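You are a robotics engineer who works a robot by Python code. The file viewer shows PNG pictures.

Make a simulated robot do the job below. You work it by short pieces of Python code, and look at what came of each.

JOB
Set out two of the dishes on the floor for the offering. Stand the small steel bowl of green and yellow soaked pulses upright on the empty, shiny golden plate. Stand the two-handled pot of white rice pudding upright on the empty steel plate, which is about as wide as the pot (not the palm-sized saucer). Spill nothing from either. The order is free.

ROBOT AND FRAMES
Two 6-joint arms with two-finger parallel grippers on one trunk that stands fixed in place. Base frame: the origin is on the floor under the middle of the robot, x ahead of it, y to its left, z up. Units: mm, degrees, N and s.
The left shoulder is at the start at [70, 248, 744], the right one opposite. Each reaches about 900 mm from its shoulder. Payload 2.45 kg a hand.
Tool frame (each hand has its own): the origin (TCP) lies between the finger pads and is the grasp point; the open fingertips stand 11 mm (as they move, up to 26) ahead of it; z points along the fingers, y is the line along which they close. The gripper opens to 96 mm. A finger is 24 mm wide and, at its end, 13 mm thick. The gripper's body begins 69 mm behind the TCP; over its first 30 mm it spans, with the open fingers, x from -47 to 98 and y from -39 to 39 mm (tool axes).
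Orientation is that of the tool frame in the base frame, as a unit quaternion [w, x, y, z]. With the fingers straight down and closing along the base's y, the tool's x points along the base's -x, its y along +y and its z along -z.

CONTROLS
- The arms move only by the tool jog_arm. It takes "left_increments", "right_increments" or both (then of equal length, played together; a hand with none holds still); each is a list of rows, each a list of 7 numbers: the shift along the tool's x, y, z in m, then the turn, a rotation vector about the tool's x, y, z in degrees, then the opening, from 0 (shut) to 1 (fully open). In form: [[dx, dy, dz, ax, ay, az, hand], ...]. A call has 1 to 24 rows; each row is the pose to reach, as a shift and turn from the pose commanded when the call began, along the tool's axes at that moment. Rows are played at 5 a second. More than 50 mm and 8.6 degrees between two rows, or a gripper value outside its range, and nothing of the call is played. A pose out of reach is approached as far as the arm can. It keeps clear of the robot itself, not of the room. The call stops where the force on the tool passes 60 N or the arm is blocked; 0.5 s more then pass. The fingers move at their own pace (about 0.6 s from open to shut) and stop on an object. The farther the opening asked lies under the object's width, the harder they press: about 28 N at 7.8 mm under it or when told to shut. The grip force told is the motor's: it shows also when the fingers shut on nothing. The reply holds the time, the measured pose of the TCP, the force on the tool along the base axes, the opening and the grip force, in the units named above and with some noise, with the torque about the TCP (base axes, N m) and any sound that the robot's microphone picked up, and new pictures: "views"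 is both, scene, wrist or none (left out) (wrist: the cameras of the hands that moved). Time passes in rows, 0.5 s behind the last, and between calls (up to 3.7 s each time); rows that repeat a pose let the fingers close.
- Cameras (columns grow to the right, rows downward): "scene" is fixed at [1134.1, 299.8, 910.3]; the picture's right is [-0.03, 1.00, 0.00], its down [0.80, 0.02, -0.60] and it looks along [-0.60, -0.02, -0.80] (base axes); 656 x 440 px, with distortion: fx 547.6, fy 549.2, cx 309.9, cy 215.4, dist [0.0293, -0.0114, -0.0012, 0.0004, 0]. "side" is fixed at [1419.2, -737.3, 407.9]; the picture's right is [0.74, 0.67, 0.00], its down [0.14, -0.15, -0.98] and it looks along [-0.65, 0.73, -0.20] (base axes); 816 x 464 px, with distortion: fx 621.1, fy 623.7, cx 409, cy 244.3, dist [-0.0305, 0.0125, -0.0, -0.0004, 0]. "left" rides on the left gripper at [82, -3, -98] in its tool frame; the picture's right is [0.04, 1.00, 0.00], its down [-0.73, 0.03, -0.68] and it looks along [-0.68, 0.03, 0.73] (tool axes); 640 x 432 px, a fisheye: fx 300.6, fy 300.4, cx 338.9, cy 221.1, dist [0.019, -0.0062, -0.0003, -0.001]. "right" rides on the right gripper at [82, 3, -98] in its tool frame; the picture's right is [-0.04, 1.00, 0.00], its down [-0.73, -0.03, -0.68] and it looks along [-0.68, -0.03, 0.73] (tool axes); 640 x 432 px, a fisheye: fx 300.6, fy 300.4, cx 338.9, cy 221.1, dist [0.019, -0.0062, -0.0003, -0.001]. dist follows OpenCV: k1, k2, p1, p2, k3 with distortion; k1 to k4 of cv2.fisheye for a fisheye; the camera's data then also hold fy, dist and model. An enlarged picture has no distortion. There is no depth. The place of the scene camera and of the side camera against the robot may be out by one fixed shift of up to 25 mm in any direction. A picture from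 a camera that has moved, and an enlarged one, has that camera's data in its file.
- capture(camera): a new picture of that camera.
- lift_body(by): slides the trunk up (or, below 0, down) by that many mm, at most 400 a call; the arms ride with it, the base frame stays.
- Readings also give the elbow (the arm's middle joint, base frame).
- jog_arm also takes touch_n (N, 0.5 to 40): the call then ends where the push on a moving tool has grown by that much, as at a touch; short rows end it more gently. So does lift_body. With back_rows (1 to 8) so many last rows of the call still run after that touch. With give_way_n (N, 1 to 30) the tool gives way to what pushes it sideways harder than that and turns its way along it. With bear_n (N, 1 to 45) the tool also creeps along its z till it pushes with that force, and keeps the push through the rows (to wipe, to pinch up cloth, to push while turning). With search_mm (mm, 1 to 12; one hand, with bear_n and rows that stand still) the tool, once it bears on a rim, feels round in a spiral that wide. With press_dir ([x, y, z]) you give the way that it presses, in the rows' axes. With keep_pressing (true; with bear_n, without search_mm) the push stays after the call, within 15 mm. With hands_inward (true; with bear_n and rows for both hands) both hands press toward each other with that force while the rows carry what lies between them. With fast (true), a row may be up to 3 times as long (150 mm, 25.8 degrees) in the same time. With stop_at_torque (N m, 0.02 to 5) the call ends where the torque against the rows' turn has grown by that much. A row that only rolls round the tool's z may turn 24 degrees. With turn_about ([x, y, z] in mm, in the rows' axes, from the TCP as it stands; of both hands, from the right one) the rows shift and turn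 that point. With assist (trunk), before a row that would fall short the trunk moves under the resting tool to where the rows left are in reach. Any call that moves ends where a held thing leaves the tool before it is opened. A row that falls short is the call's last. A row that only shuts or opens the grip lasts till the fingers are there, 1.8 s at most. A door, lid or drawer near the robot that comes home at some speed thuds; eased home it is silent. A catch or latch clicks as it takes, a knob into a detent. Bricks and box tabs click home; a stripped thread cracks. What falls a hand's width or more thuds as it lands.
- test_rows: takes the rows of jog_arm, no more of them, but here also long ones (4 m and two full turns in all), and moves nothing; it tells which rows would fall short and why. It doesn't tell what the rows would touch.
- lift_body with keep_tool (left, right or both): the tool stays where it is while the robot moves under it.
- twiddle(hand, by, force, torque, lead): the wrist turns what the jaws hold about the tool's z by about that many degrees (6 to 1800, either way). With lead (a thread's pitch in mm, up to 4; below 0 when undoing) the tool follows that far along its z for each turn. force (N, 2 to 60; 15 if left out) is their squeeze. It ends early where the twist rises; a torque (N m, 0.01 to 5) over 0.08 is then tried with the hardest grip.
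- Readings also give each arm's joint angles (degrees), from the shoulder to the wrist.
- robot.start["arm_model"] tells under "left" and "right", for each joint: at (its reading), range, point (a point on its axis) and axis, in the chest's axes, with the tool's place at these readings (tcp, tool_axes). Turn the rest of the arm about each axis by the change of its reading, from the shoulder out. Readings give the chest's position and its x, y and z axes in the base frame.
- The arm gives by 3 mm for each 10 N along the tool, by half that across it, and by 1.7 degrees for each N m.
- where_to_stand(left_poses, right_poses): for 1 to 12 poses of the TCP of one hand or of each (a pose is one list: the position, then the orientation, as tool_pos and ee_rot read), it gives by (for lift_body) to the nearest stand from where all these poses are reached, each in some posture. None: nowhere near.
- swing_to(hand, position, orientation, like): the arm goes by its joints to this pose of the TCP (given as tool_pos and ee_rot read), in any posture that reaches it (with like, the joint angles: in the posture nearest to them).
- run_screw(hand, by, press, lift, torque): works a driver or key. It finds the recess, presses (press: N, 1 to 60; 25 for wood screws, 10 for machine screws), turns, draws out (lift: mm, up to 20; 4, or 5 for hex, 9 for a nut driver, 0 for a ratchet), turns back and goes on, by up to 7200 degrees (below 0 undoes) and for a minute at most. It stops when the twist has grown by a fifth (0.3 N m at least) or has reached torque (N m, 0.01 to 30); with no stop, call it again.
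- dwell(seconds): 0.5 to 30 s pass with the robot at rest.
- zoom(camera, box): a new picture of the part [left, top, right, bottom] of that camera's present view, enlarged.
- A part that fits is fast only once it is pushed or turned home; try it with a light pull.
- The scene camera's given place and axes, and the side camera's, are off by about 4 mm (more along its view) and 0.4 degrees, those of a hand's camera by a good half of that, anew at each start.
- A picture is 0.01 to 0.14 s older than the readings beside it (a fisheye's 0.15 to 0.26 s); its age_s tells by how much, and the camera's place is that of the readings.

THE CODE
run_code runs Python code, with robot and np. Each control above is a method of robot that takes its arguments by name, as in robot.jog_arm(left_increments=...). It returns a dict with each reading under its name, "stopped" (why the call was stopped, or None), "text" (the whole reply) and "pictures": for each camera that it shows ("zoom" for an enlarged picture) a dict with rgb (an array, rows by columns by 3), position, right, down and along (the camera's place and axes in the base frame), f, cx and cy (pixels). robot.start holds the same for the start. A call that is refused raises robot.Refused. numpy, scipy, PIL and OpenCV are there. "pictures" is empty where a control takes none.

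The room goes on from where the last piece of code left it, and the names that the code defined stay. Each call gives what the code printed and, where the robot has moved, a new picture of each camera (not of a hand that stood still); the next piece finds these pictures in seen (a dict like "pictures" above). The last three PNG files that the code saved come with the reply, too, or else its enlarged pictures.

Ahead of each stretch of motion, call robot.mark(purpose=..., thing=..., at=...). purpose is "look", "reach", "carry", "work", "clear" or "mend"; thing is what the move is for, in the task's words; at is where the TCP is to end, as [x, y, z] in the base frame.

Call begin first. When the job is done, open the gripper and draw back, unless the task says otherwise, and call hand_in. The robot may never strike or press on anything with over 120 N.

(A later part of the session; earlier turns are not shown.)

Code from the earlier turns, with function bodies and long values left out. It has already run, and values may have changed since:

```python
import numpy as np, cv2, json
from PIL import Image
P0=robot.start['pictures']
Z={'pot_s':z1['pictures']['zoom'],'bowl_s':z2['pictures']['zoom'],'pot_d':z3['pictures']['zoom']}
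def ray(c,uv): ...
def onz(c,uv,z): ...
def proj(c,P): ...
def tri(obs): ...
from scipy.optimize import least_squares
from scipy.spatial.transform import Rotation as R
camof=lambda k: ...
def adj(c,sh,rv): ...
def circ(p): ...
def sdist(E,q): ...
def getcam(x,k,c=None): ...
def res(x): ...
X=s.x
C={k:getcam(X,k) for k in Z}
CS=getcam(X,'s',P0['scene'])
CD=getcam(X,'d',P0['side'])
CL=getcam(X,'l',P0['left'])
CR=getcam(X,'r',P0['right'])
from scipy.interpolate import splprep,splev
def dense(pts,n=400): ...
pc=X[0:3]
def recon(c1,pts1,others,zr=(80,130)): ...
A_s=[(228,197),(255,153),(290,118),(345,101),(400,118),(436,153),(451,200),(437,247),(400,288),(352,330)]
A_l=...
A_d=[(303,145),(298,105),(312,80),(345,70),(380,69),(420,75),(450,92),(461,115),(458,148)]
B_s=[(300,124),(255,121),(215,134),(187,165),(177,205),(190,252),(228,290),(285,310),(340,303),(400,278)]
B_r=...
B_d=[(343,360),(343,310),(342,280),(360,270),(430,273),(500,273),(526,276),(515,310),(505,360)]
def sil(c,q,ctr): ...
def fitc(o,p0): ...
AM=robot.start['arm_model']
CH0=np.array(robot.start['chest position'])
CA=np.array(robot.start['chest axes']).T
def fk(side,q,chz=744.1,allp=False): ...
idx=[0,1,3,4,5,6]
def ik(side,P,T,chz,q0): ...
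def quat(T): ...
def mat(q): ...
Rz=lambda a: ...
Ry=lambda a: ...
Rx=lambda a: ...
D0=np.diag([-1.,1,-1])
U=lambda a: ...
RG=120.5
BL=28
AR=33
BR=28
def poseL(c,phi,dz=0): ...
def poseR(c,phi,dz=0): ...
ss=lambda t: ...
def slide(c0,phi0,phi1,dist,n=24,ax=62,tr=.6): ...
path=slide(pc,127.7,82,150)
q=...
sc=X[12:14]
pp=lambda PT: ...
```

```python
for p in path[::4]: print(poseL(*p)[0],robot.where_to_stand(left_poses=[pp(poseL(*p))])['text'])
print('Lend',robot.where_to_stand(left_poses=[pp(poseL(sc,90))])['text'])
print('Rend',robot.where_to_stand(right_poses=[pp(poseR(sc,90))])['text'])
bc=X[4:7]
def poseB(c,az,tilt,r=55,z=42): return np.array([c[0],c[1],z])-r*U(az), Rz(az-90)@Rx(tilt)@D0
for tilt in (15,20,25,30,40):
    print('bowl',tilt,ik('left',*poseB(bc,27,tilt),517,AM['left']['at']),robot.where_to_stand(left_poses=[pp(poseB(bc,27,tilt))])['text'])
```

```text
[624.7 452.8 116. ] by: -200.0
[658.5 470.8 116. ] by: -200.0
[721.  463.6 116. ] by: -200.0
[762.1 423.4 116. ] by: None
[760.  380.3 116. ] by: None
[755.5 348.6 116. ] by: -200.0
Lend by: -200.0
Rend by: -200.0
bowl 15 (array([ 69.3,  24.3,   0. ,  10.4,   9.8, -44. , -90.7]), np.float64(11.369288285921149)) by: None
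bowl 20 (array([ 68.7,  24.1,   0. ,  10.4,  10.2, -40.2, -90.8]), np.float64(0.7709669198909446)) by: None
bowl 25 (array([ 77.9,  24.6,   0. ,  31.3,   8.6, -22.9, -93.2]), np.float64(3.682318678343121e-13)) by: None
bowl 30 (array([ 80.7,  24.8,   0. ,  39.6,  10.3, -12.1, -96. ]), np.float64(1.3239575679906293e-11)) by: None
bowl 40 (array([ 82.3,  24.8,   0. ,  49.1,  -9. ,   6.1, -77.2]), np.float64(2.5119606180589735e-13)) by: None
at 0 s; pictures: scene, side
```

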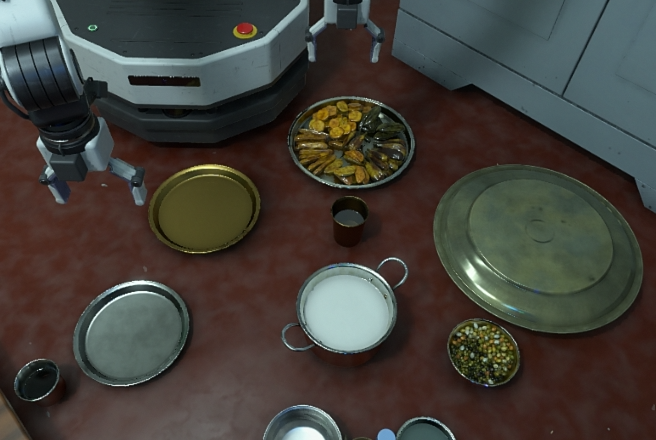

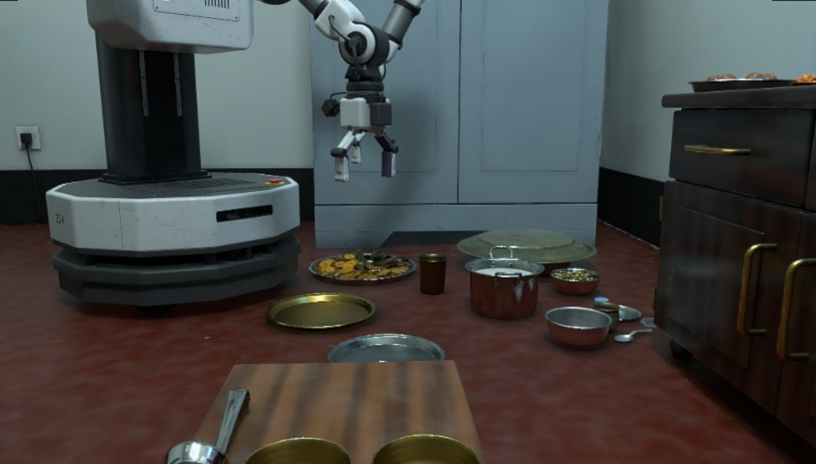

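```python
cmd={s:(np.array(robot.start[s+'_tool_pos']),mat(robot.start[s+'_ee_rot'])) for s in('left','right')}
def rows(side,poses):
    P0_,T0=cmd[side]
    return [[float(v) for v in np.r_[T0.T@(P-P0_)/1000,np.degrees(R.from_matrix(T0.T@T).as_rotvec()),np.clip(o/96,0,1)]] for P,T,o in poses]
for tilt in (20,25,30):
    print(tilt,robot.test_rows(left_increments=rows('left',[poseB(bc,27,tilt)+(30,)]))['text'])
print(robot.test_rows(left_increments=rows('left',[poseL(*path[12])+(30,)]))['text'])
print(robot.test_rows(right_increments=rows('right',[poseR((730,190),85)+(30,)]))['text'])
```

```text
20 left hand would fall short: row 1 (row 1: the arm can't take that pose from this posture; short by 245.0 mm and 31.0 degrees; no clear posture reaches the last pose from here; with assist the robot looks for a place from which the rows are in reach)
25 left hand would fall short: row 1 (row 1: the arm can't take that pose from this posture; short by 208.0 mm and 26.0 degrees; the last pose is in reach with the trunk moved by -200.0 mm; with assist the robot looks for a place from which the rows are in reach)
30 left hand would fall short: row 1 (row 1: the arm can't take that pose from this posture; short by 172.0 mm and 23.0 degrees; the last pose is in reach with the trunk moved by -200.0 mm; with assist the robot looks for a place from which the rows are in reach)
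left hand would fall short: row 1 (row 1: the arm is stretched; short by 87.0 mm and 5.0 degrees; the last pose is in reach with the trunk moved by -150.0 mm; with assist the robot looks for a place from which the rows are in reach)
right hand would fall short: row 1 (row 1: the arm is stretched; short by 112.0 mm and 22.0 degrees; the last pose is in reach with the trunk moved by -150.0 mm; with assist the robot looks for a place from which the rows are in reach)
at 0 s; pictures: scene, side
```

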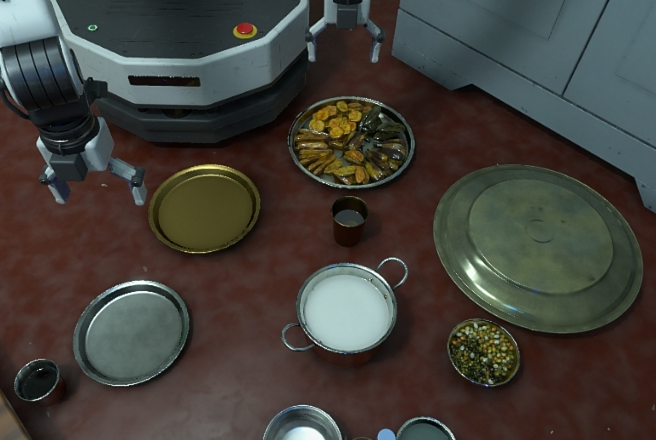

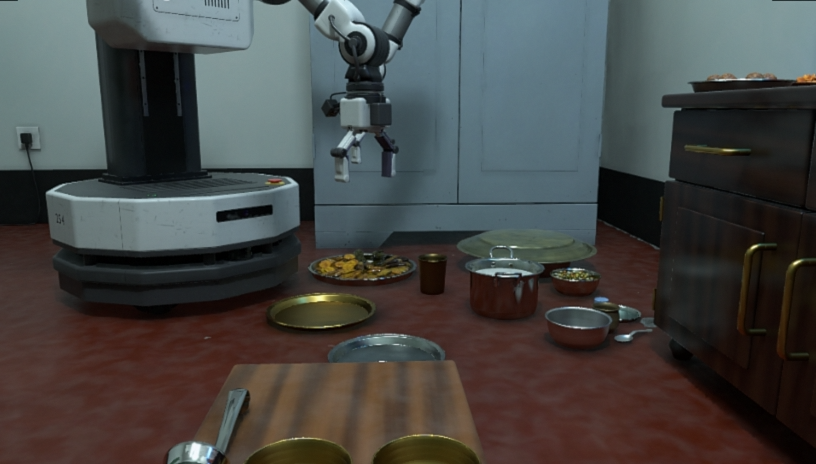

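```python
def poseL(c,phi,dz=0): return np.array([c[0],c[1],116+dz])+RG*U(phi), Rz(phi-90)@Rx(AL)@Ry(-BL)@D0
for phi1 in (86,92):
  path=slide(pc,127.7,phi1,175,tr=.55)
  print('phi1',phi1,'end',path[-1][0],'gap to steel',np.linalg.norm(path[-1][0][:2]-sc)-100-73.5)
  for AL,BL in ((-15,20),(-20,25),(-20,30),(-25,30)):
    q=np.array([100,25,0,80,-90,-20,60.]); Q=[]
    for c,phi in path[::3]+[path[-1],(sc,phi1)]:
        q,e=ik('left',*poseL(c,phi,3),520,q); Q.append(np.r_[q,e])
    Q=np.array(Q); print('  L',AL,BL,Q.min(0),Q.max(0))
  for AR,BR in ((35,25),(40,25),(45,25),(40,30)):
    print('  R',AR,BR,ik('right',*poseR(*path[-1]),520,AM['right']['at']),ik('right',*poseR(sc,phi1),520,AM['right']['at'])[0])
```

```text
phi1 86 end [739.3 195.5   0. ] gap to steel 44.169522469797585
  L -15 20 [  78.5   -9.7    0.    15.9 -149.1    3.8   69.7    0. ] [106.5  28.2   0.   84.3 -57.4  53.2 151.2   0. ]
  L -20 25 [  81.9   -8.5    0.    25.7 -137.9   12.5   44.     0. ] [106.2  30.    0.   87.9 -31.4  47.9 134.1   0. ]
  L -20 30 [  86.1   -9.     0.    36.9 -128.4   15.9   30.5    0. ] [105.7  29.8   0.   90.6 -16.8  39.7 122.5   0. ]
  L -25 30 [  82.5   -7.4    0.    30.2 -126.2   20.1   41.7    0. ] [105.2  31.4   0.   90.6 -28.   46.4 125.1   0. ]
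  R 35 25 (array([ 88.1, -21.1,   0. ,  45.7,  78.1, -16.8, -38.9]), np.float64(1.3641468929250301e-13)) [ 97.3  -0.6   0.   72.  101.9 -29.7 -82.5]
  R 40 25 (array([ 87.4, -19.9,   0. ,  46.3,  91.1, -20.6, -50.6]), np.float64(2.3310922480757667e-13)) [ 95.9   0.8   0.   70.9 101.9 -34.7 -81.6]
  R 45 25 (array([ 86.3, -18.7,   0. ,  46.3,  99.2, -24.9, -57.3]), np.float64(9.928550392790182e-12)) [ 94.3   2.2   0.   69.4 101.9 -39.7 -80.5]
  R 40 30 (array([ 88.5, -21.1,   0. ,  50.7, 115.4, -18.4, -73.5]), np.float64(3.1847395887726726e-13)) [ 96.3   0.1   0.   74.5 115.8 -35.4 -94.3]
phi1 92 end [749.3 196.    0. ] gap to steel 46.228522827897194
  L -15 20 [  88.3  -11.     0.    37.6 -147.6    3.8   68.3    0. ] [106.5  28.1   0.   84.4 -55.9  39.8 151.5   0. ]
  L -20 25 [  89.2  -10.     0.    42.2 -133.9   12.1   43.7    0. ] [106.2  29.9   0.   88.  -30.9  37.1 130.2   0. ]
  L -20 30 [  91.3  -10.8    0.    49.1 -121.8   14.6   30.3    0. ] [105.8  29.6   0.   90.7 -16.5  31.2 117.4   0. ]
  L -25 30 [  89.2   -9.1    0.    45.5 -119.5   19.6   41.5    0. ] [105.2  31.3   0.   90.7 -27.8  36.9 118.3   0. ]
  R 35 25 (array([ 79.4, -18.5,   0. ,  25.4,  48.2, -27. , -15.3]), np.float64(1.4524639166257527e-13)) [ 95.    0.4   0.   64.6  86.7 -32.5 -72.1]
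  R 40 25 (array([ 78.4, -17.3,   0. ,  25.1,  58.6, -28.8, -23.6]), np.float64(1.254370926110975e-12)) [ 93.4   1.8   0.   62.8  87.8 -37.5 -71.8]
  R 45 25 (array([ 76.7, -16.1,   0. ,  23.4,  66.3, -31.6, -29.1]), np.float64(4.0880878272665705e-13)) [ 91.6   3.    0.   60.7  88.6 -42.4 -70.9]
  R 40 30 (array([ 82.1, -18.4,   0. ,  35.1,  79.1, -21.9, -43.3]), np.float64(1.3604331781123966e-12)) [ 94.1   1.3   0.   67.2 101.2 -36.5 -84.4]
at 0 s; pictures: none, as the robot has not moved
```

```python
AL,BL,AR,BR=-22,28,42,27
from scipy.spatial.transform import Slerp
opn={'left':96,'right':96}
def interp(side,P,T,o,n,via=None):
    Pa,Ta=cmd[side]; sl=Slerp([0,1],R.from_matrix([Ta,T])); out=[]
    for i in range(1,n+1):
        s=ss(i/n)
        p=Pa+(P-Pa)*s if via is None else (1-s)**2*Pa+2*s*(1-s)*via+s*s*P
        out.append((p,sl(s).as_matrix(),opn[side]+(o-opn[side])*s))
    return out
def show(r,sides=('left','right')):
    print('t',r['time'],'stopped',r['stopped'],'chest',r.get('chest position'))
    for s in sides: print(s,r[s+'_tool_pos'],'F',r[s+'_force'],'M',r[s+'_torque'],'w',r[s+'_gripper_width'],'g',r[s+'_grasp_force'],'q',r[s+'_joint angles'],'err',np.array(r[s+'_tool_pos'])-cmd[s][0],np.degrees(R.from_matrix(mat(r[s+'_ee_rot'])@cmd[s][1].T).as_rotvec()))
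    for l in r['text'].split('\n'):
        if not l.startswith(('left_','right_','chest','time','trunk')) or 'mean' in l: print(' >',l)
def play(test=False,**kw):
    ps={s:kw.pop(s) for s in('left','right') if s in kw}
    a={s+'_increments':rows(s,p) for s,p in ps.items()}
    if test: return robot.test_rows(**a)['text']
    r=robot.jog_arm(**a,**kw)
    for s,p in ps.items():
        if r['stopped'] is None: cmd[s]=(p[-1][0],p[-1][1]); opn[s]=p[-1][2]
        else: cmd[s]=(np.array(r[s+'_tool_pos']),mat(r[s+'_ee_rot']))
    show(r); return r
PL,TL=poseL(pc,127.7); path=slide(pc,127.7,88,175,tr=.55); PR,TR=poseR(*path[-1])
pl=interp('left',PL-65*TL[:,2],TL,26,14,via=PL-170*TL[:,2])
PRw=PR-100*TR[:,2]; PRw[2]=265
pr=interp('right',PRw,TR,26,14)
print(pl[-1][0],PRw)
for s,p in(('left',pl),('right',pr)):
    q=AM[s]['at']
    for P,T,o in p[1::2]:
        q,e=ik(s,P,T,744,q); print(s,q,round(e,1))
    for z in (690,630,570,520):
        q,e=ik(s,P,T,z,q); print('  ',z,q,round(e,1))
tt=play(test=True,left=pl,right=pr); print(tt)
```

```text
[585.9 450.  169.2] [691.   17.1 265. ]
left [106.7  31.1   0.  127.4  16.6  25.2 -43. ] 0.0
left [105.5  32.5   0.  117.6   9.   19.5 -32.2] 0.0
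left [100.9  31.5   0.  104.8 -13.7  16.4  -1.4] 0.0
left [ 93.7  28.8   0.   91.8 -33.4  19.4  30.2] 0.0
left [ 86.1  25.8   0.   80.6 -36.9  24.3  46.6] 0.0
left [ 80.1  23.4   0.   72.7 -34.   27.7  53.9] 0.0
left [ 77.7  22.4   0.   69.6 -32.   28.9  56. ] 0.0
   690 [ 87.3  25.3   0.   80.6 -29.2  29.3  48.4] 0.0
   630 [ 97.7  28.8   0.   90.3 -25.4  27.7  39.7] 0.0
   570 [108.   32.6   0.   98.  -19.2  24.5  29. ] 0.0
   520 [116.7  35.6   0.  103.1 -10.2  21.   17.1] 0.0
right [ 90.5 -22.9   0.   44.4   2.3 -44.   21.9] 0.0
right [ 91.5 -21.8   0.   49.5  10.5 -34.5  15.9] 0.0
right [ 91.5 -20.    0.   54.2  28.6 -23.9  -0.2] 0.0
right [ 89.6 -18.    0.   56.8  64.3 -18.3 -34.2] 0.0
right [ 86.4 -16.1   0.   56.7  98.  -21.1 -66.7] 0.0
right [ 83.2 -14.8   0.   54.9 112.6 -26.  -80.4] 0.0
right [ 81.7 -14.3   0.   53.8 116.4 -28.2 -83.8] 0.0
   690 [ 91.2 -15.6   0.   64.8 120.5 -30.3 -85.8] 0.0
   630 [100.6 -17.    0.   73.6 120.8 -31.9 -83.5] 0.0
   570 [109.3 -18.3   0.   79.9 118.1 -32.9 -78.1] 0.0
   520 [116.2 -19.1   0.   83.6 114.  -33.5 -71.9] 0.0
every row is in reach
at 0 s; pictures: scene, side
```

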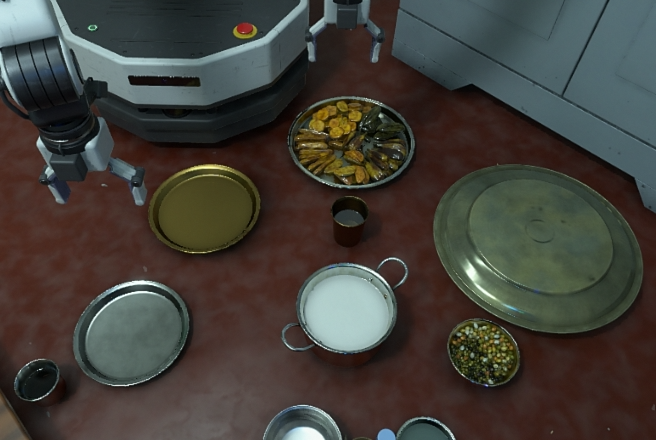

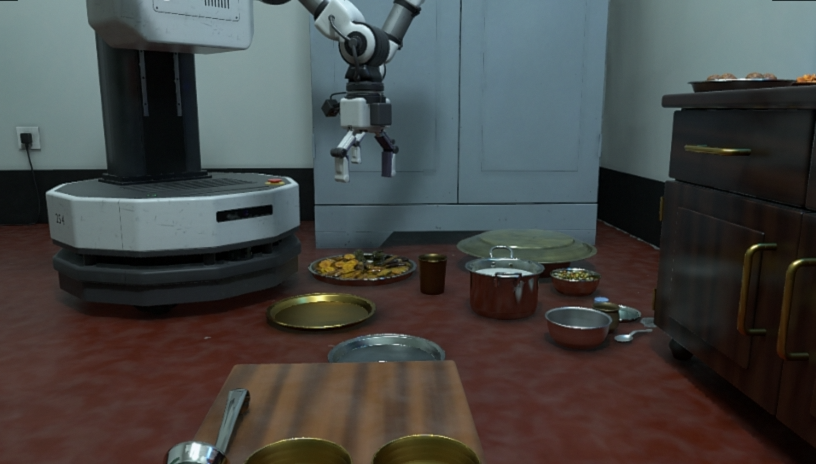

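```python
POT='two-handled pot of white rice pudding'
robot.mark(purpose='reach',thing=POT,at=[float(v) for v in PL])
r=play(left=pl,right=pr)
if r['stopped'] is None:
    r=robot.lift_body(by=-229,keep_tool='both'); show(r); print(r['text'])
```

```text
t 4.0 stopped None chest [3.3, 2.2, 744.1]
left [584.3, 451.5, 168.5] F [0.0, 0.3, -0.4] M [0.01, 0.02, -0.01] w 26.2 g 0.0 q [78.3, 22.7, 0.0, 70.7, -31.0, 29.4, 54.5] err [-1.6  1.5 -0.7] [0.2 0.2 0. ]
right [691.1, 18.6, 267.2] F [0.1, 0.4, -0.1] M [0.02, -0.01, -0.01] w 26.9 g 0.1 q [82.9, -14.7, 0.0, 55.8, 119.8, -28.8, -87.0] err [0.1 1.5 2.2] [-0.1 -0.5 -0.3]
 > left joints allow a turn about the tool's z of: [220.0, -110.0]
 > right joints allow a turn about the tool's z of: [250.0, -80.0]
t 7.9 stopped None chest [2.8, 1.5, 516.0]
left [585.1, 451.5, 169.9] F [-0.5, -0.4, -0.3] M [0.0, -0.03, -0.01] w 26.2 g 0.1 q [118.3, 36.4, 0.0, 104.1, -7.5, 20.8, 13.5] err [-0.8  1.5  0.7] [0.2 0.2 0. ]
right [690.6, 18.3, 267.5] F [0.7, 0.1, -0.2] M [-0.02, -0.03, 0.01] w 26.9 g 0.1 q [117.7, -19.6, 0.0, 85.0, 115.1, -33.9, -72.4] err [-0.4  1.2  2.5] [ 0.  -0.4 -0.1]
time: 7.9
left_tool_pos: [585.1, 451.5, 169.9]
left_ee_rot: [0.284, -0.351, 0.887, -0.096]
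left_force: [-0.5, -0.4, -0.3]
left_torque: [0.0, -0.03, -0.01]
left_gripper_width: 26.2
left_grasp_force: 0.1
left_joint angles: [118.3, 36.4, 0.0, 104.1, -7.5, 20.8, 13.5]
left_elbow: [350.9, 470.9, 632.4]
right_tool_pos: [690.6, 18.3, 267.5]
right_ee_rot: [0.227, 0.099, 0.905, 0.345]
right_force: [0.7, 0.1, -0.2]
right_torque: [-0.02, -0.03, 0.01]
right_gripper_width: 26.9
right_grasp_force: 0.1
right_joint angles: [117.7, -19.6, 0.0, 85.0, 115.1, -33.9, -72.4]
right_elbow: [397.3, -121.9, 656.1]
trunk travel left (down, up): [0.0, 840.0]
chest position: [2.8, 1.5, 516.0]
chest axes: [[1.0, 0.0, -0.0042], [0.0, 1.0, -0.0017], [0.0042, 0.0017, 1.0]]
at 8 s; pictures: scene, right, left, side
```

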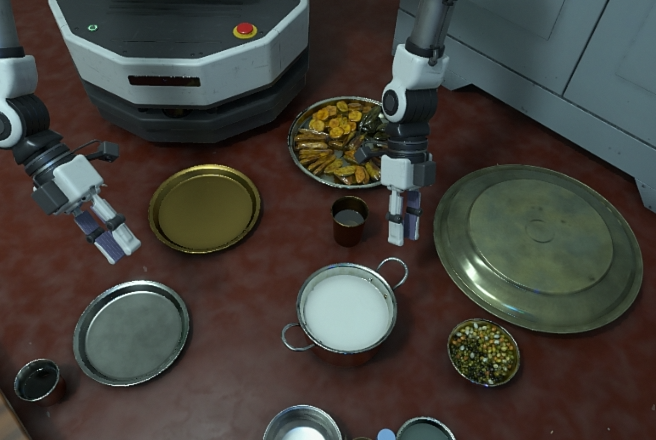

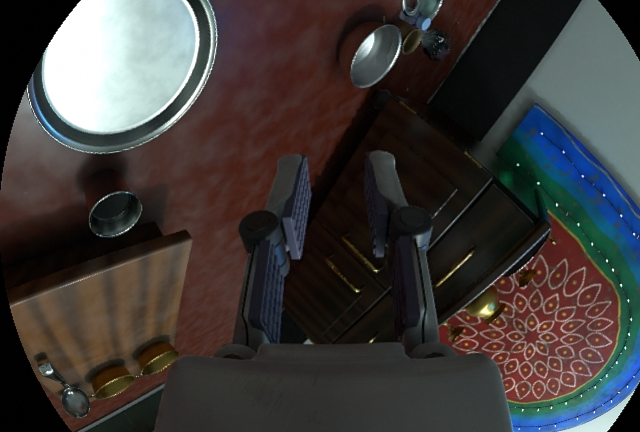

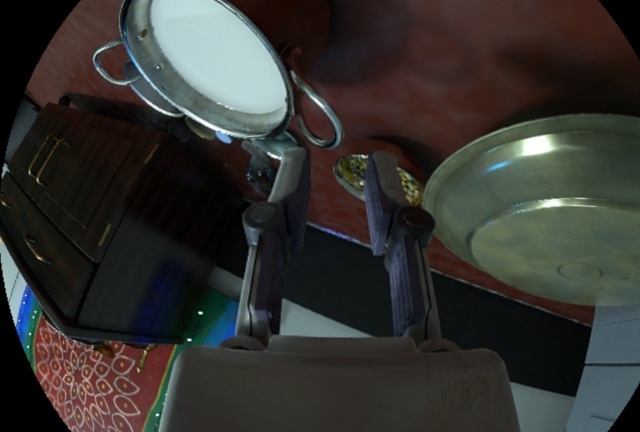

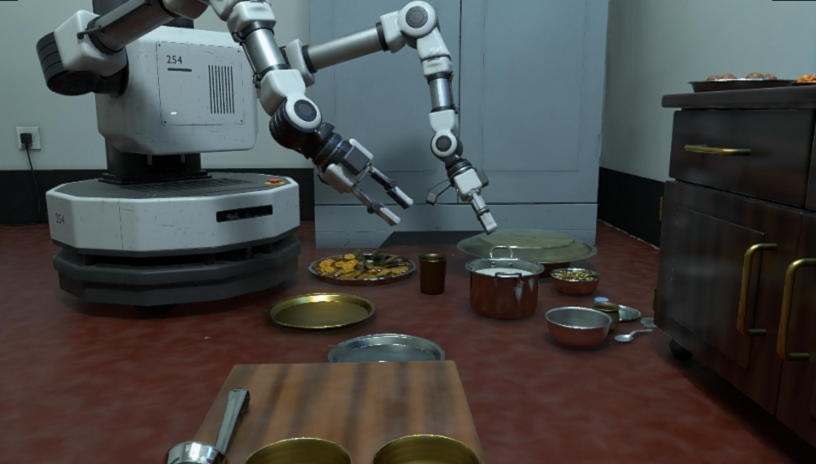

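```python
Hh=np.array([(84,22,98),(94.5,24,106),(105,23.5,112),(116,17,115),(122,6,116.3)])
Hloc=np.r_[Hh,(Hh*[1,-1,1])[::-1]]
def handle(c,phi,dz=0):
    t,_=splprep(Hloc.T,s=0,k=3); H=np.array(splev(np.linspace(0,1,30),t)).T
    return H@Rz(phi).T+[c[0],c[1],dz]
def fingers(r,s,tip=25):
    P=np.array(r[s+'_tool_pos']);T=mat(r[s+'_ee_rot']);w=r[s+'_gripper_width']/2
    return [np.array([[12,g*w,tip-45],[12,g*w,tip],[-12,g*w,tip],[-12,g*w,tip-45]])@T.T+P for g in(1,-1)]
def over(c,curves,fn):
    im=np.ascontiguousarray(c['rgb']).copy()
    for k,cv in enumerate(curves):
        uv=proj(c,cv); uv=uv[np.all(np.abs(uv)<5000,1)]
        cv2.polylines(im,[np.round(uv*8).astype(np.int32)],False,[(255,0,0),(0,255,0),(255,255,0),(0,255,255)][k%4],1,cv2.LINE_AA,3)
    Image.fromarray(im).save(fn)
def zoomat(cam,P,half,ref):
    uv=proj(ref,P)[0]; h,w=ref['rgb'].shape[:2]; hy=half*(1 if cam in('left','right') else h/w)
    box=[int(max(0,uv[0]-half)),int(max(0,uv[1]-hy)),int(min(w,uv[0]+half)),int(min(h,uv[1]+hy))]
    c=robot.zoom(camera=cam,box=box)['pictures']['zoom']
    return getcam(X,{'scene':'s','side':'d'}[cam],c) if cam in('scene','side') else c
cv_=[handle(pc,127.7),circ(X[0:4])]+fingers(r,'left')
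a=zoomat('left',PL,70,seen['left']); over(a,cv_+[circ(X[4:8])],'a.png'); Z['A2_l']=a
b=zoomat('scene',PL-30*TL[:,2],60,CS); over(b,cv_,'b.png')
c=zoomat('side',PL-30*TL[:,2],60,CD); over(c,cv_,'c.png')
L1=seen['left']; R1=seen['right']
```

```text
at 8 s; pictures: a.png, b.png, c.png
```

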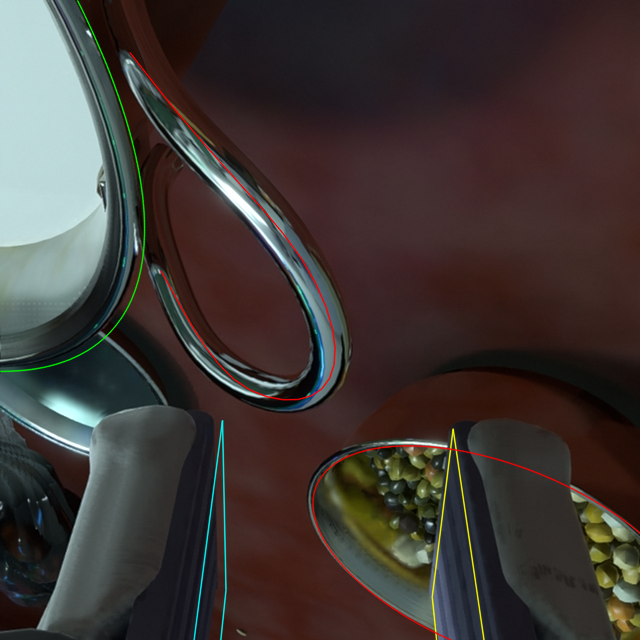

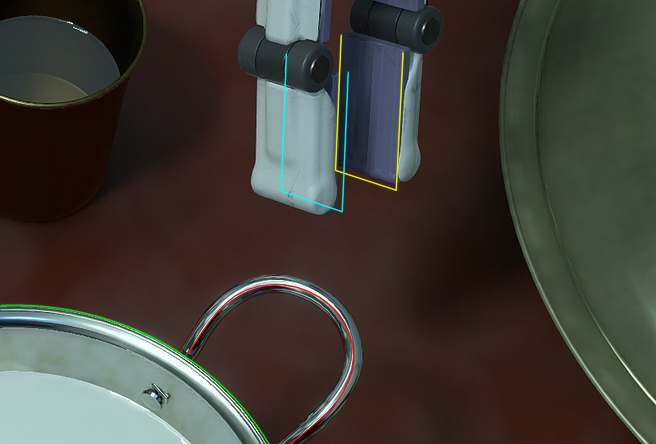

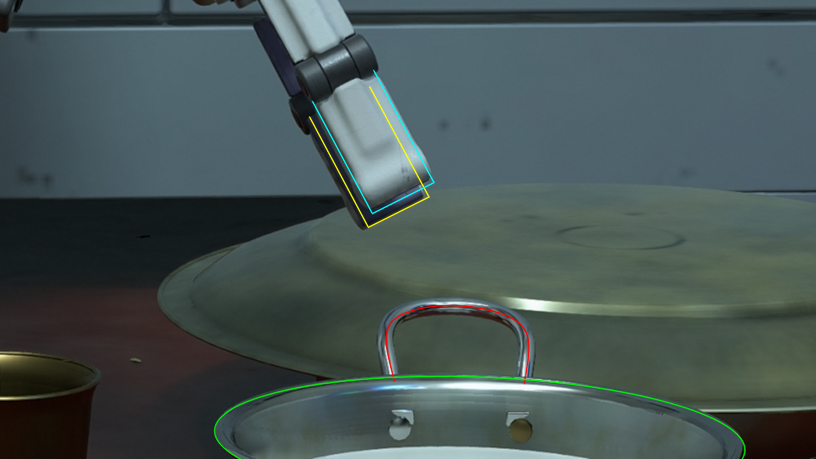

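```python
def clear(P,T,w,pts,rad):
    Q=(pts-P)@T; out=[]
    for g in(-1,1):
        lo=np.array([-12,w/2,-25]);hi=np.array([12,w/2+13.5,25.5]); q=Q*[1,g,1]
        out.append(round(np.min(np.linalg.norm(np.maximum(np.maximum(lo-q,q-hi),0),axis=1))-rad,1))
    return out
def hd(c,phi):
    t,_=splprep(Hloc.T,s=0,k=3); return np.array(splev(np.linspace(0,1,300),t)).T@Rz(phi).T+[c[0],c[1],0]
for dx in(-2,0,2,4):
  for back in (4,7):
    P=PL-back*TL[:,2]+dx*TL[:,0]; Q=(hd(pc,127.7)-P)@TL; m=Q[np.abs(Q[:,0])<12]
    print('L',dx,back,clear(P,TL,26,hd(pc,127.7),3),clear(P,TL,26,circ(X[:4]),0),'tube y',m[:,1].min().round(1),m[:,1].max().round(1),'ends',m[0],m[-1])
c1,p1=path[-1]
for dx in(0,2,4):
    P=PR-6*TR[:,2]+dx*TR[:,0]; H=hd(c1,p1+180); Q=(H-P)@TR; m=Q[np.abs(Q[:,0])<12]
    print('R',dx,clear(P,TR,26,H,3),clear(P,TR,26,circ([c1[0],c1[1],100,84]),0),'tube y',m[:,1].min().round(1),m[:,1].max().round(1),m[0],m[-1])
```

```text
L -2 4 [np.float64(-1.3), np.float64(8.1)] [np.float64(4.9), np.float64(41.2)] tube y -27.1 1.9 ends [11.8 -0.2 -1. ] [ -3.2 -27.1  41.1]
L -2 7 [np.float64(-0.6), np.float64(8.1)] [np.float64(7.5), np.float64(41.6)] tube y -27.1 1.9 ends [11.8 -0.2  2. ] [ -3.2 -27.1  44.1]
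L 0 4 [np.float64(0.6), np.float64(8.1)] [np.float64(4.0), np.float64(41.1)] tube y -27.1 1.9 ends [11.9 -1.2 -1.4] [ -5.2 -27.1  41.1]
L 0 7 [np.float64(1.4), np.float64(8.1)] [np.float64(6.6), np.float64(41.4)] tube y -27.1 1.9 ends [11.9 -1.2  1.6] [ -5.2 -27.1  44.1]
L 2 4 [np.float64(2.4), np.float64(8.1)] [np.float64(3.2), np.float64(41.0)] tube y -27.1 1.9 ends [11.9 -2.3 -1.6] [ -7.2 -27.1  41.1]
L 2 7 [np.float64(3.4), np.float64(8.1)] [np.float64(5.7), np.float64(41.3)] tube y -27.1 1.9 ends [11.9 -2.3  1.4] [ -7.2 -27.1  44.1]
L 4 4 [np.float64(4.1), np.float64(8.1)] [np.float64(2.4), np.float64(41.0)] tube y -27.1 1.9 ends [11.9 -3.5 -1.7] [ -9.2 -27.1  41.1]
L 4 7 [np.float64(4.1), np.float64(8.1)] [np.float64(4.9), np.float64(41.3)] tube y -27.1 1.9 ends [11.9 -3.5  1.3] [ -9.2 -27.1  44.1]
R 0 [np.float64(8.7), np.float64(2.9)] [np.float64(32.4), np.float64(13.5)] tube y -1.3 15.1 [-2.4 15.1 49.7] [11.8  0.7  1.2]
R 2 [np.float64(8.7), np.float64(4.1)] [np.float64(32.1), np.float64(12.6)] tube y -1.3 15.1 [-4.4 15.1 49.7] [12.   1.5  1.2]
R 4 [np.float64(8.7), np.float64(5.6)] [np.float64(31.8), np.float64(11.8)] tube y -1.3 15.1 [-6.4 15.1 49.7] [11.8  2.2  1.4]
at 8 s; pictures: none, as the robot has not moved
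```

```python
cmd['left']=(cmd['left'][0]+[-1.1,1.5,0.2],cmd['left'][1]); cmd['right']=(cmd['right'][0]+[-.2,1.3,2.3],R.from_rotvec(np.radians([0,-.4,-.2])).as_matrix()@cmd['right'][1])
offL=np.array([2,1,-7.])
G=PL+TL@offL
r=play(left=interp('left',G,TL,26,7),touch_n=6)
if r['stopped'] is None:
    r=play(left=[(G,TL,18),(G-0.7*TL[:,1],TL,10),(G-1*TL[:,1],TL,0),(G-1*TL[:,1],TL,0)])
```

```text
t 10.8 stopped None chest [2.9, 1.5, 516.0]
left [618.5, 449.1, 120.2] F [-0.1, -0.2, 0.4] M [-0.03, 0.03, -0.02] w 26.2 g 0.1 q [107.9, 29.9, 0.0, 92.8, -20.8, 19.9, 33.6] err [ 1.1 -1.7 -0.3] [ 0.3  0.1 -0.1]
right [690.6, 18.4, 266.9] F [0.1, 0.7, -0.3] M [-0.02, 0.0, 0.0] w 26.9 g 0.0 q [117.6, -19.6, 0.0, 85.0, 115.3, -33.9, -72.5] err [-0.2 -0.  -0.4] [-0.   0.1 -0. ]
 > left joints allow a turn about the tool's z of: [200.0, -130.0]
t 12.4 stopped None chest [2.8, 1.4, 516.1]
left [619.0, 448.8, 120.4] F [-0.3, 1.4, 1.0] M [-0.21, 0.06, 0.26] w 11.0 g 28.2 q [107.9, 29.8, 0.0, 92.6, -20.9, 19.6, 34.6] err [ 1.  -1.3 -0.5] [-0.2  0.4  0.6]
right [690.6, 18.6, 266.9] F [-0.3, 0.1, 0.3] M [-0.02, 0.01, 0.01] w 26.9 g 0.0 q [117.6, -19.6, 0.0, 84.9, 115.3, -33.9, -72.6] err [-0.2  0.2 -0.4] [-0.1  0.2  0.2]
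 > left joints allow a turn about the tool's z of: [200.0, -130.0]
at 12 s; pictures: scene, left, side
```

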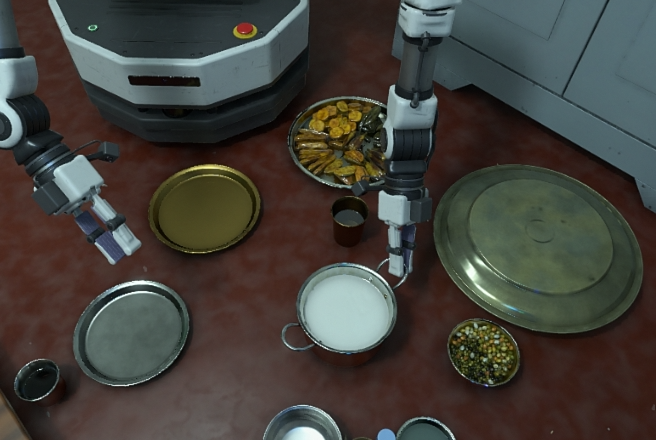

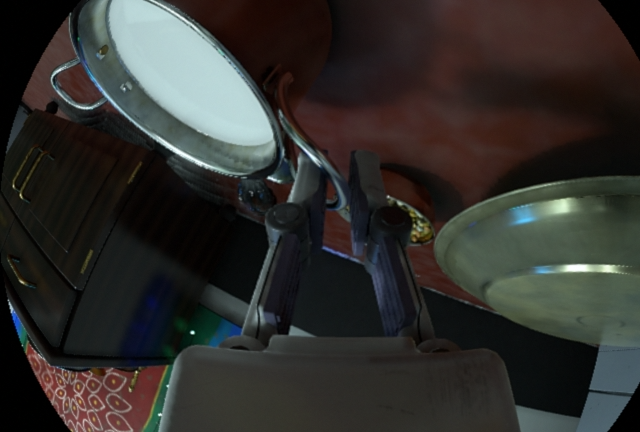

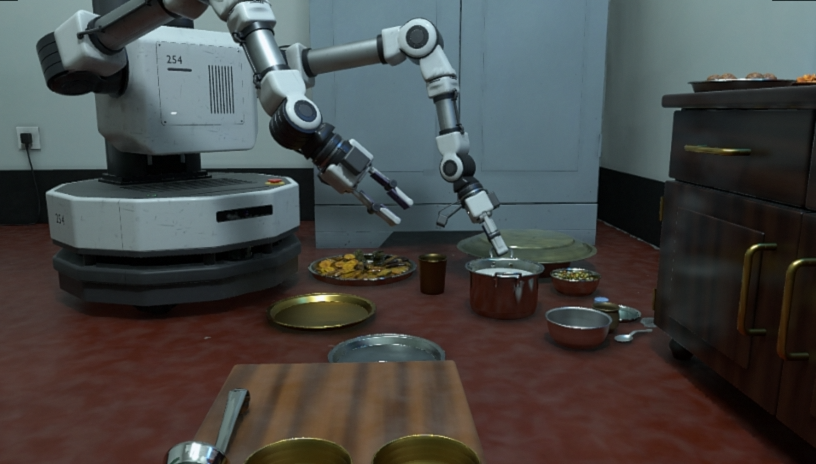

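```python
offL=np.array([2,0,-7.])
def gL(c,phi,dz=0,o=0):
    P,T=poseL(c,phi,dz); return (P+T@offL,T,o)
p1=slide(pc,127.7,92,35,n=16,tr=1.0)
pl=[gL(c,phi,3.5*ss((i+1)/3)) for i,(c,phi) in enumerate(p1)]
tt=play(test=True,left=pl); print(tt,p1[-1])
if 'every row' in tt:
    robot.mark(purpose='carry',thing=POT,at=[float(v) for v in gL(*path[-1])[0]])
    r=play(left=pl)
    c1,ph1=p1[-1]
    cv_=[handle(c1,ph1),circ([c1[0],c1[1],100,84]),handle(c1,ph1+180)]+fingers(r,'left')
    b=zoomat('scene',c1+[0,0,100],100,CS); over(b,cv_,'b.png')
    c=zoomat('side',c1+[0,0,80],70,CD); over(c,cv_,'c.png')
```

```text
every row is in reach (array([742.3, 336. ,   0. ]), np.float64(92.0))
t 16.1 stopped None chest [3.2, 1.6, 516.0]
left [732.1, 458.7, 123.1] F [-1.4, 3.9, -1.9] M [-0.1, 0.08, -0.08] w 10.7 g 28.3 q [89.8, 26.0, 0.0, 42.2, -129.4, 39.9, 123.7] err [-0.9  0.5 -1.3] [-0.1  0.3 -0.1]
right [690.7, 18.5, 266.7] F [0.9, -0.7, -0.3] M [0.01, 0.01, -0.02] w 26.9 g 0.0 q [117.7, -19.6, 0.0, 85.0, 115.4, -33.9, -72.6] err [-0.1  0.1 -0.6] [-0.1  0.2  0.2]
 > left joints allow a turn about the tool's z of: [290.0, -50.0]
at 16 s; pictures: scene, left, side, b.png, c.png
```

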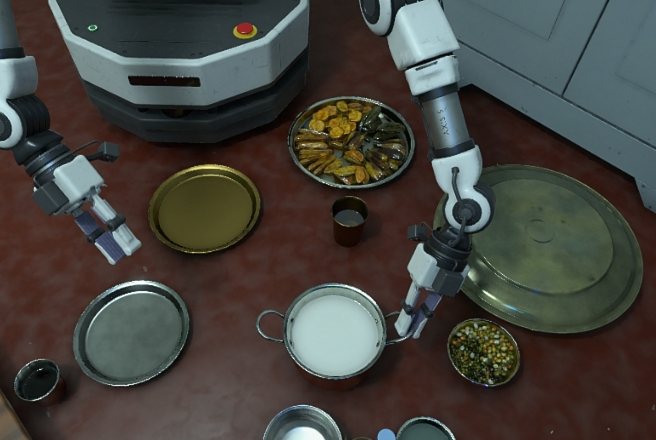

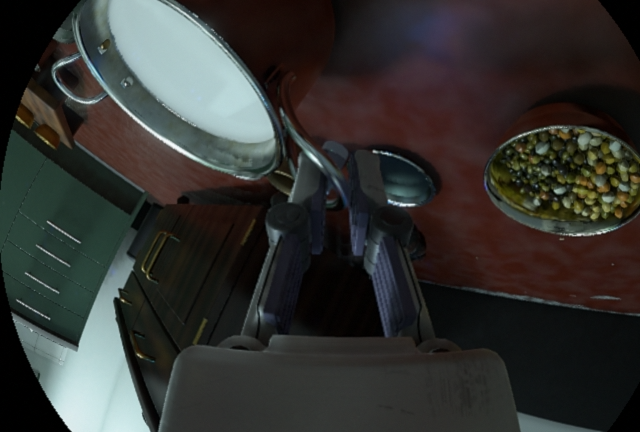

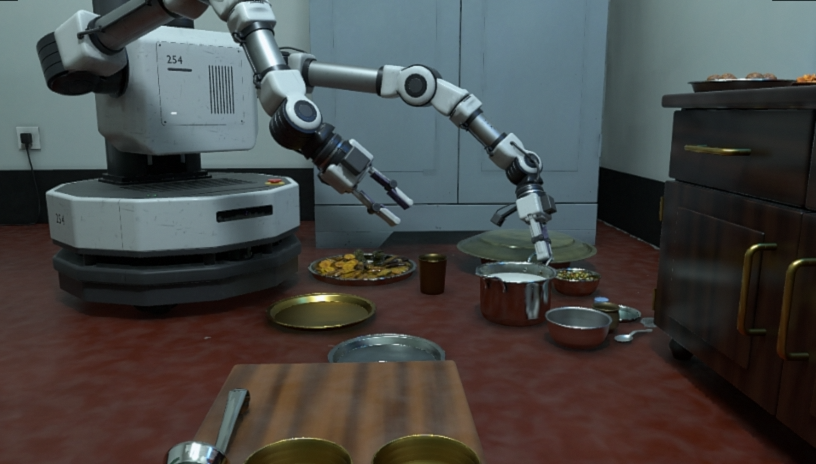

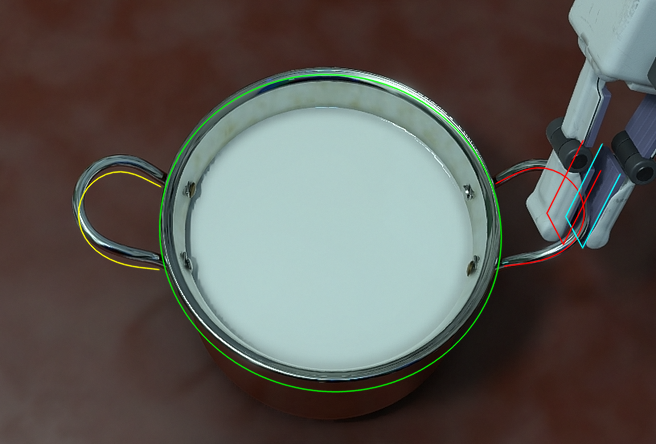

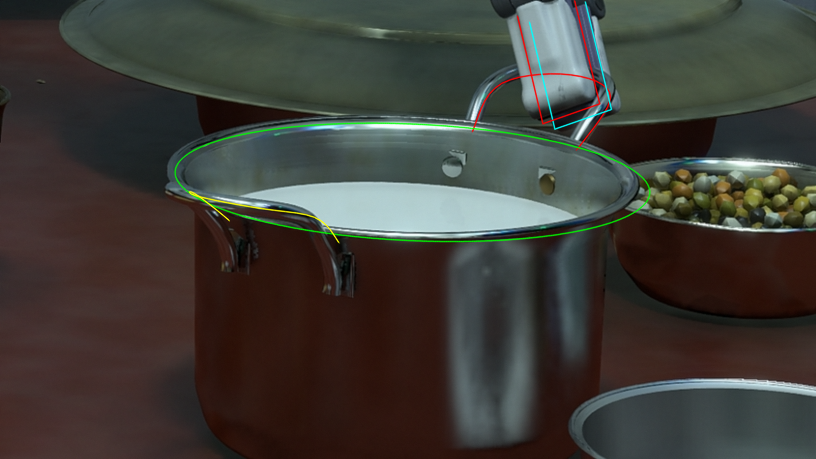

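```python
Z['bowl2_l']=zoomat('left',bc,85,seen['left'])
p2=slide(c1,ph1,90,140,n=16,tr=.7)
pl=[gL(c,phi,3.0) for c,phi in p2]
c2,ph2=p2[-1]; ca=c2+[-4,0,0]; pha=ph2-1
PR,TR=poseR(ca,pha)
pr=interp('right',PR+TR@[3,0,-65],TR,26,16)
tt=play(test=True,left=pl,right=pr); print(tt,c2, ik('right',PR+TR@[3,0,-6],TR,516,r['right_joint angles']))
print(play(test=True,right=pr+[(PR+TR@[3,0,-30],TR,26),(PR+TR@[3,0,0],TR,26)]))
if 'every row' in tt:
    r=play(left=pl,right=pr)
    cv_=[handle(ca,pha),circ([ca[0],ca[1],100,84]),handle(ca,pha+180)]+fingers(r,'right')
    a=zoomat('right',PR,70,r['pictures']['right'] if 'right' in r['pictures'] else robot.capture(camera='right')['pictures']['right']); over(a,cv_,'a.png')
    b=zoomat('scene',PR+[0,30,0],100,CS); over(b,cv_,'b.png')
    c=zoomat('side',PR,80,CD); over(c,cv_,'c.png')
```

```text
every row is in reach [745.4 196.    0. ] (array([ 87.6, -19. ,   0. ,  46.8,  95.6, -23.5, -56.5]), np.float64(5.532909647970548e-13))
every row is in reach
t 19.8 stopped None chest [3.3, 1.3, 516.0]
left [741.6, 318.9, 122.5] F [0.5, 4.3, -1.3] M [-0.1, 0.1, 0.0] w 10.7 g 28.1 q [96.4, 14.2, 0.0, 59.1, -116.2, 27.2, 115.5] err [ 1.2  0.4 -1.4] [-0.3  0.3  0.2]
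right [706.8, 37.7, 157.3] F [0.3, 0.7, -0.4] M [0.01, -0.01, 0.0] w 26.9 g 0.0 q [100.2, -18.4, 0.0, 68.5, 114.3, -29.7, -75.6] err [ 0.3 -0.6 -0.7] [-0.1  0.3  0.3]
 > left joints allow a turn about the tool's z of: [280.0, -50.0]
 > right joints allow a turn about the tool's z of: [240.0, -90.0]
at 20 s; pictures: scene, right, left, side, a.png, b.png, c.png
```

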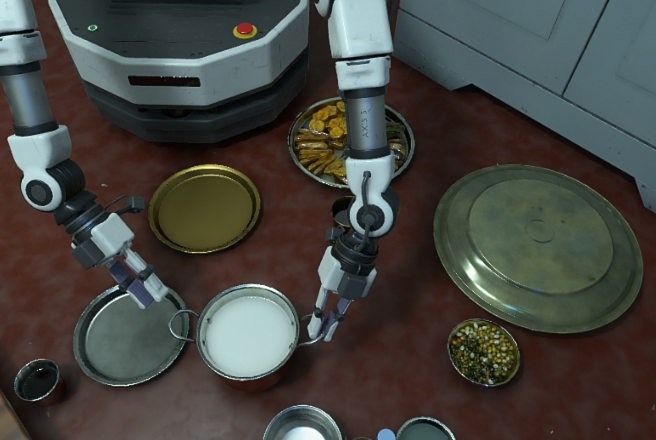

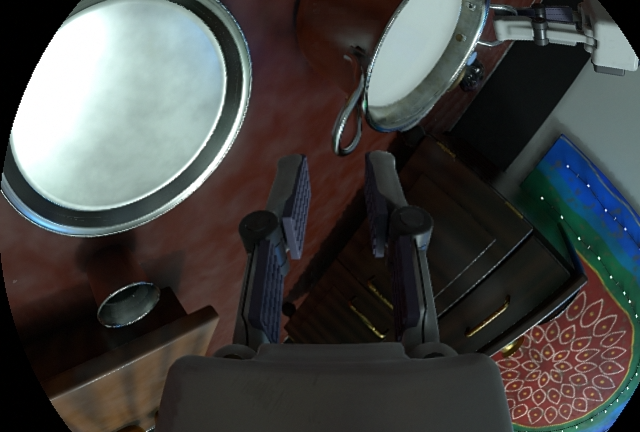

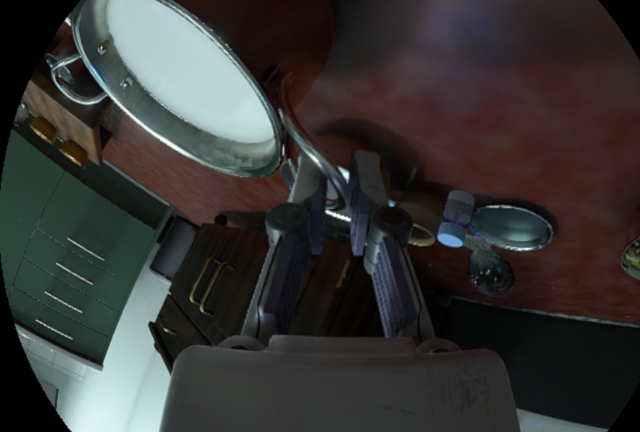

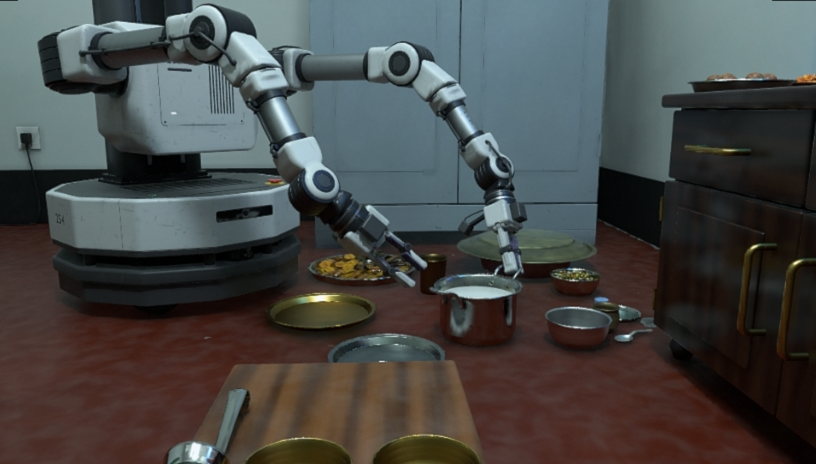

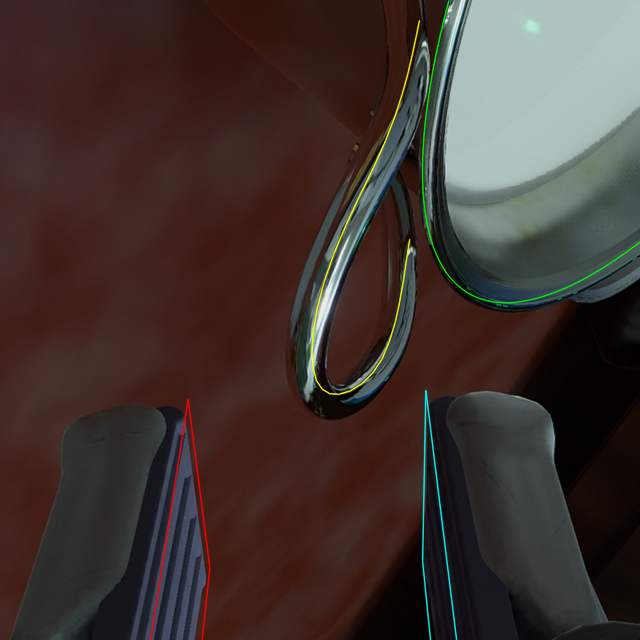

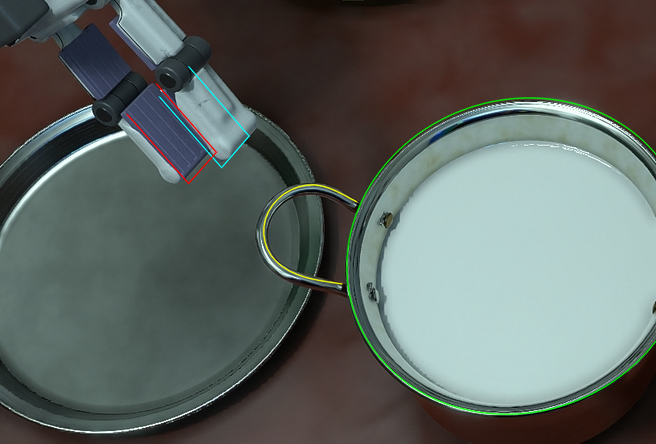

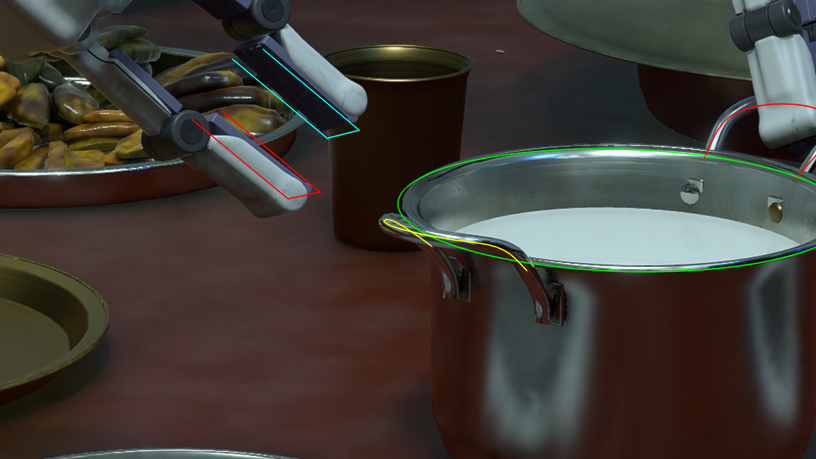

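```python
R2=seen['right']
GR=PR+TR@[2,0.5,-6]
robot.mark(purpose='reach',thing=POT,at=[float(v) for v in GR])
r=play(right=interp('right',GR,TR,24,7),touch_n=6)
if r['stopped'] is None:
    r=play(right=[(GR,TR,17),(GR,TR,10),(GR,TR,0),(GR,TR,0)])
    cv_=[handle(ca,pha),circ([ca[0],ca[1],100,84]),handle(ca,pha+180),circ(X[12:16])]
    over(R2,cv_,'a.png')
    b=zoomat('scene',PR+[0,30,0],130,CS); over(b,cv_,'b.png')
    c=zoomat('side',PR,80,CD); over(c,cv_,'c.png')
```

```text
t 22.7 stopped None chest [2.6, 0.8, 515.5]
left [742.0, 318.8, 122.5] F [0.2, 4.8, -1.7] M [-0.08, 0.03, -0.01] w 10.7 g 27.9 q [96.4, 14.2, 0.0, 59.0, -116.4, 27.4, 115.7] err [ 1.6  0.3 -1.4] [-0.3  0.4  0.1]
right [733.6, 71.1, 118.9] F [0.5, 0.1, -0.4] M [0.01, 0.0, 0.01] w 24.0 g 0.0 q [88.6, -19.1, 0.0, 48.1, 96.1, -23.7, -56.9] err [-1.2 -1.9 -0.7] [-0.2  0.4  0.2]
 > right joints allow a turn about the tool's z of: [230.0, -110.0]
t 24.3 stopped None chest [2.5, 0.8, 515.5]
left [741.9, 318.6, 122.6] F [-1.6, 4.1, -1.4] M [-0.02, -0.02, 0.0] w 10.7 g 27.7 q [96.4, 14.2, 0.0, 59.1, -116.1, 27.3, 115.4] err [ 1.5  0.1 -1.3] [-0.   0.3  0.1]
right [734.2, 72.6, 118.7] F [0.5, 1.8, 1.1] M [0.21, 0.34, -0.35] w 9.5 g 27.8 q [88.5, -19.1, 0.0, 48.1, 97.2, -23.9, -57.0] err [-0.6 -0.4 -0.9] [ 0.6  0.8 -0.4]
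 > left_mean force: [-0.35, 3.91, -1.7]
 > right_mean force: [0.38, 0.89, 0.18]
 > right joints allow a turn about the tool's z of: [230.0, -110.0]
at 24 s; pictures: scene, right, side, a.png, b.png, c.png
```

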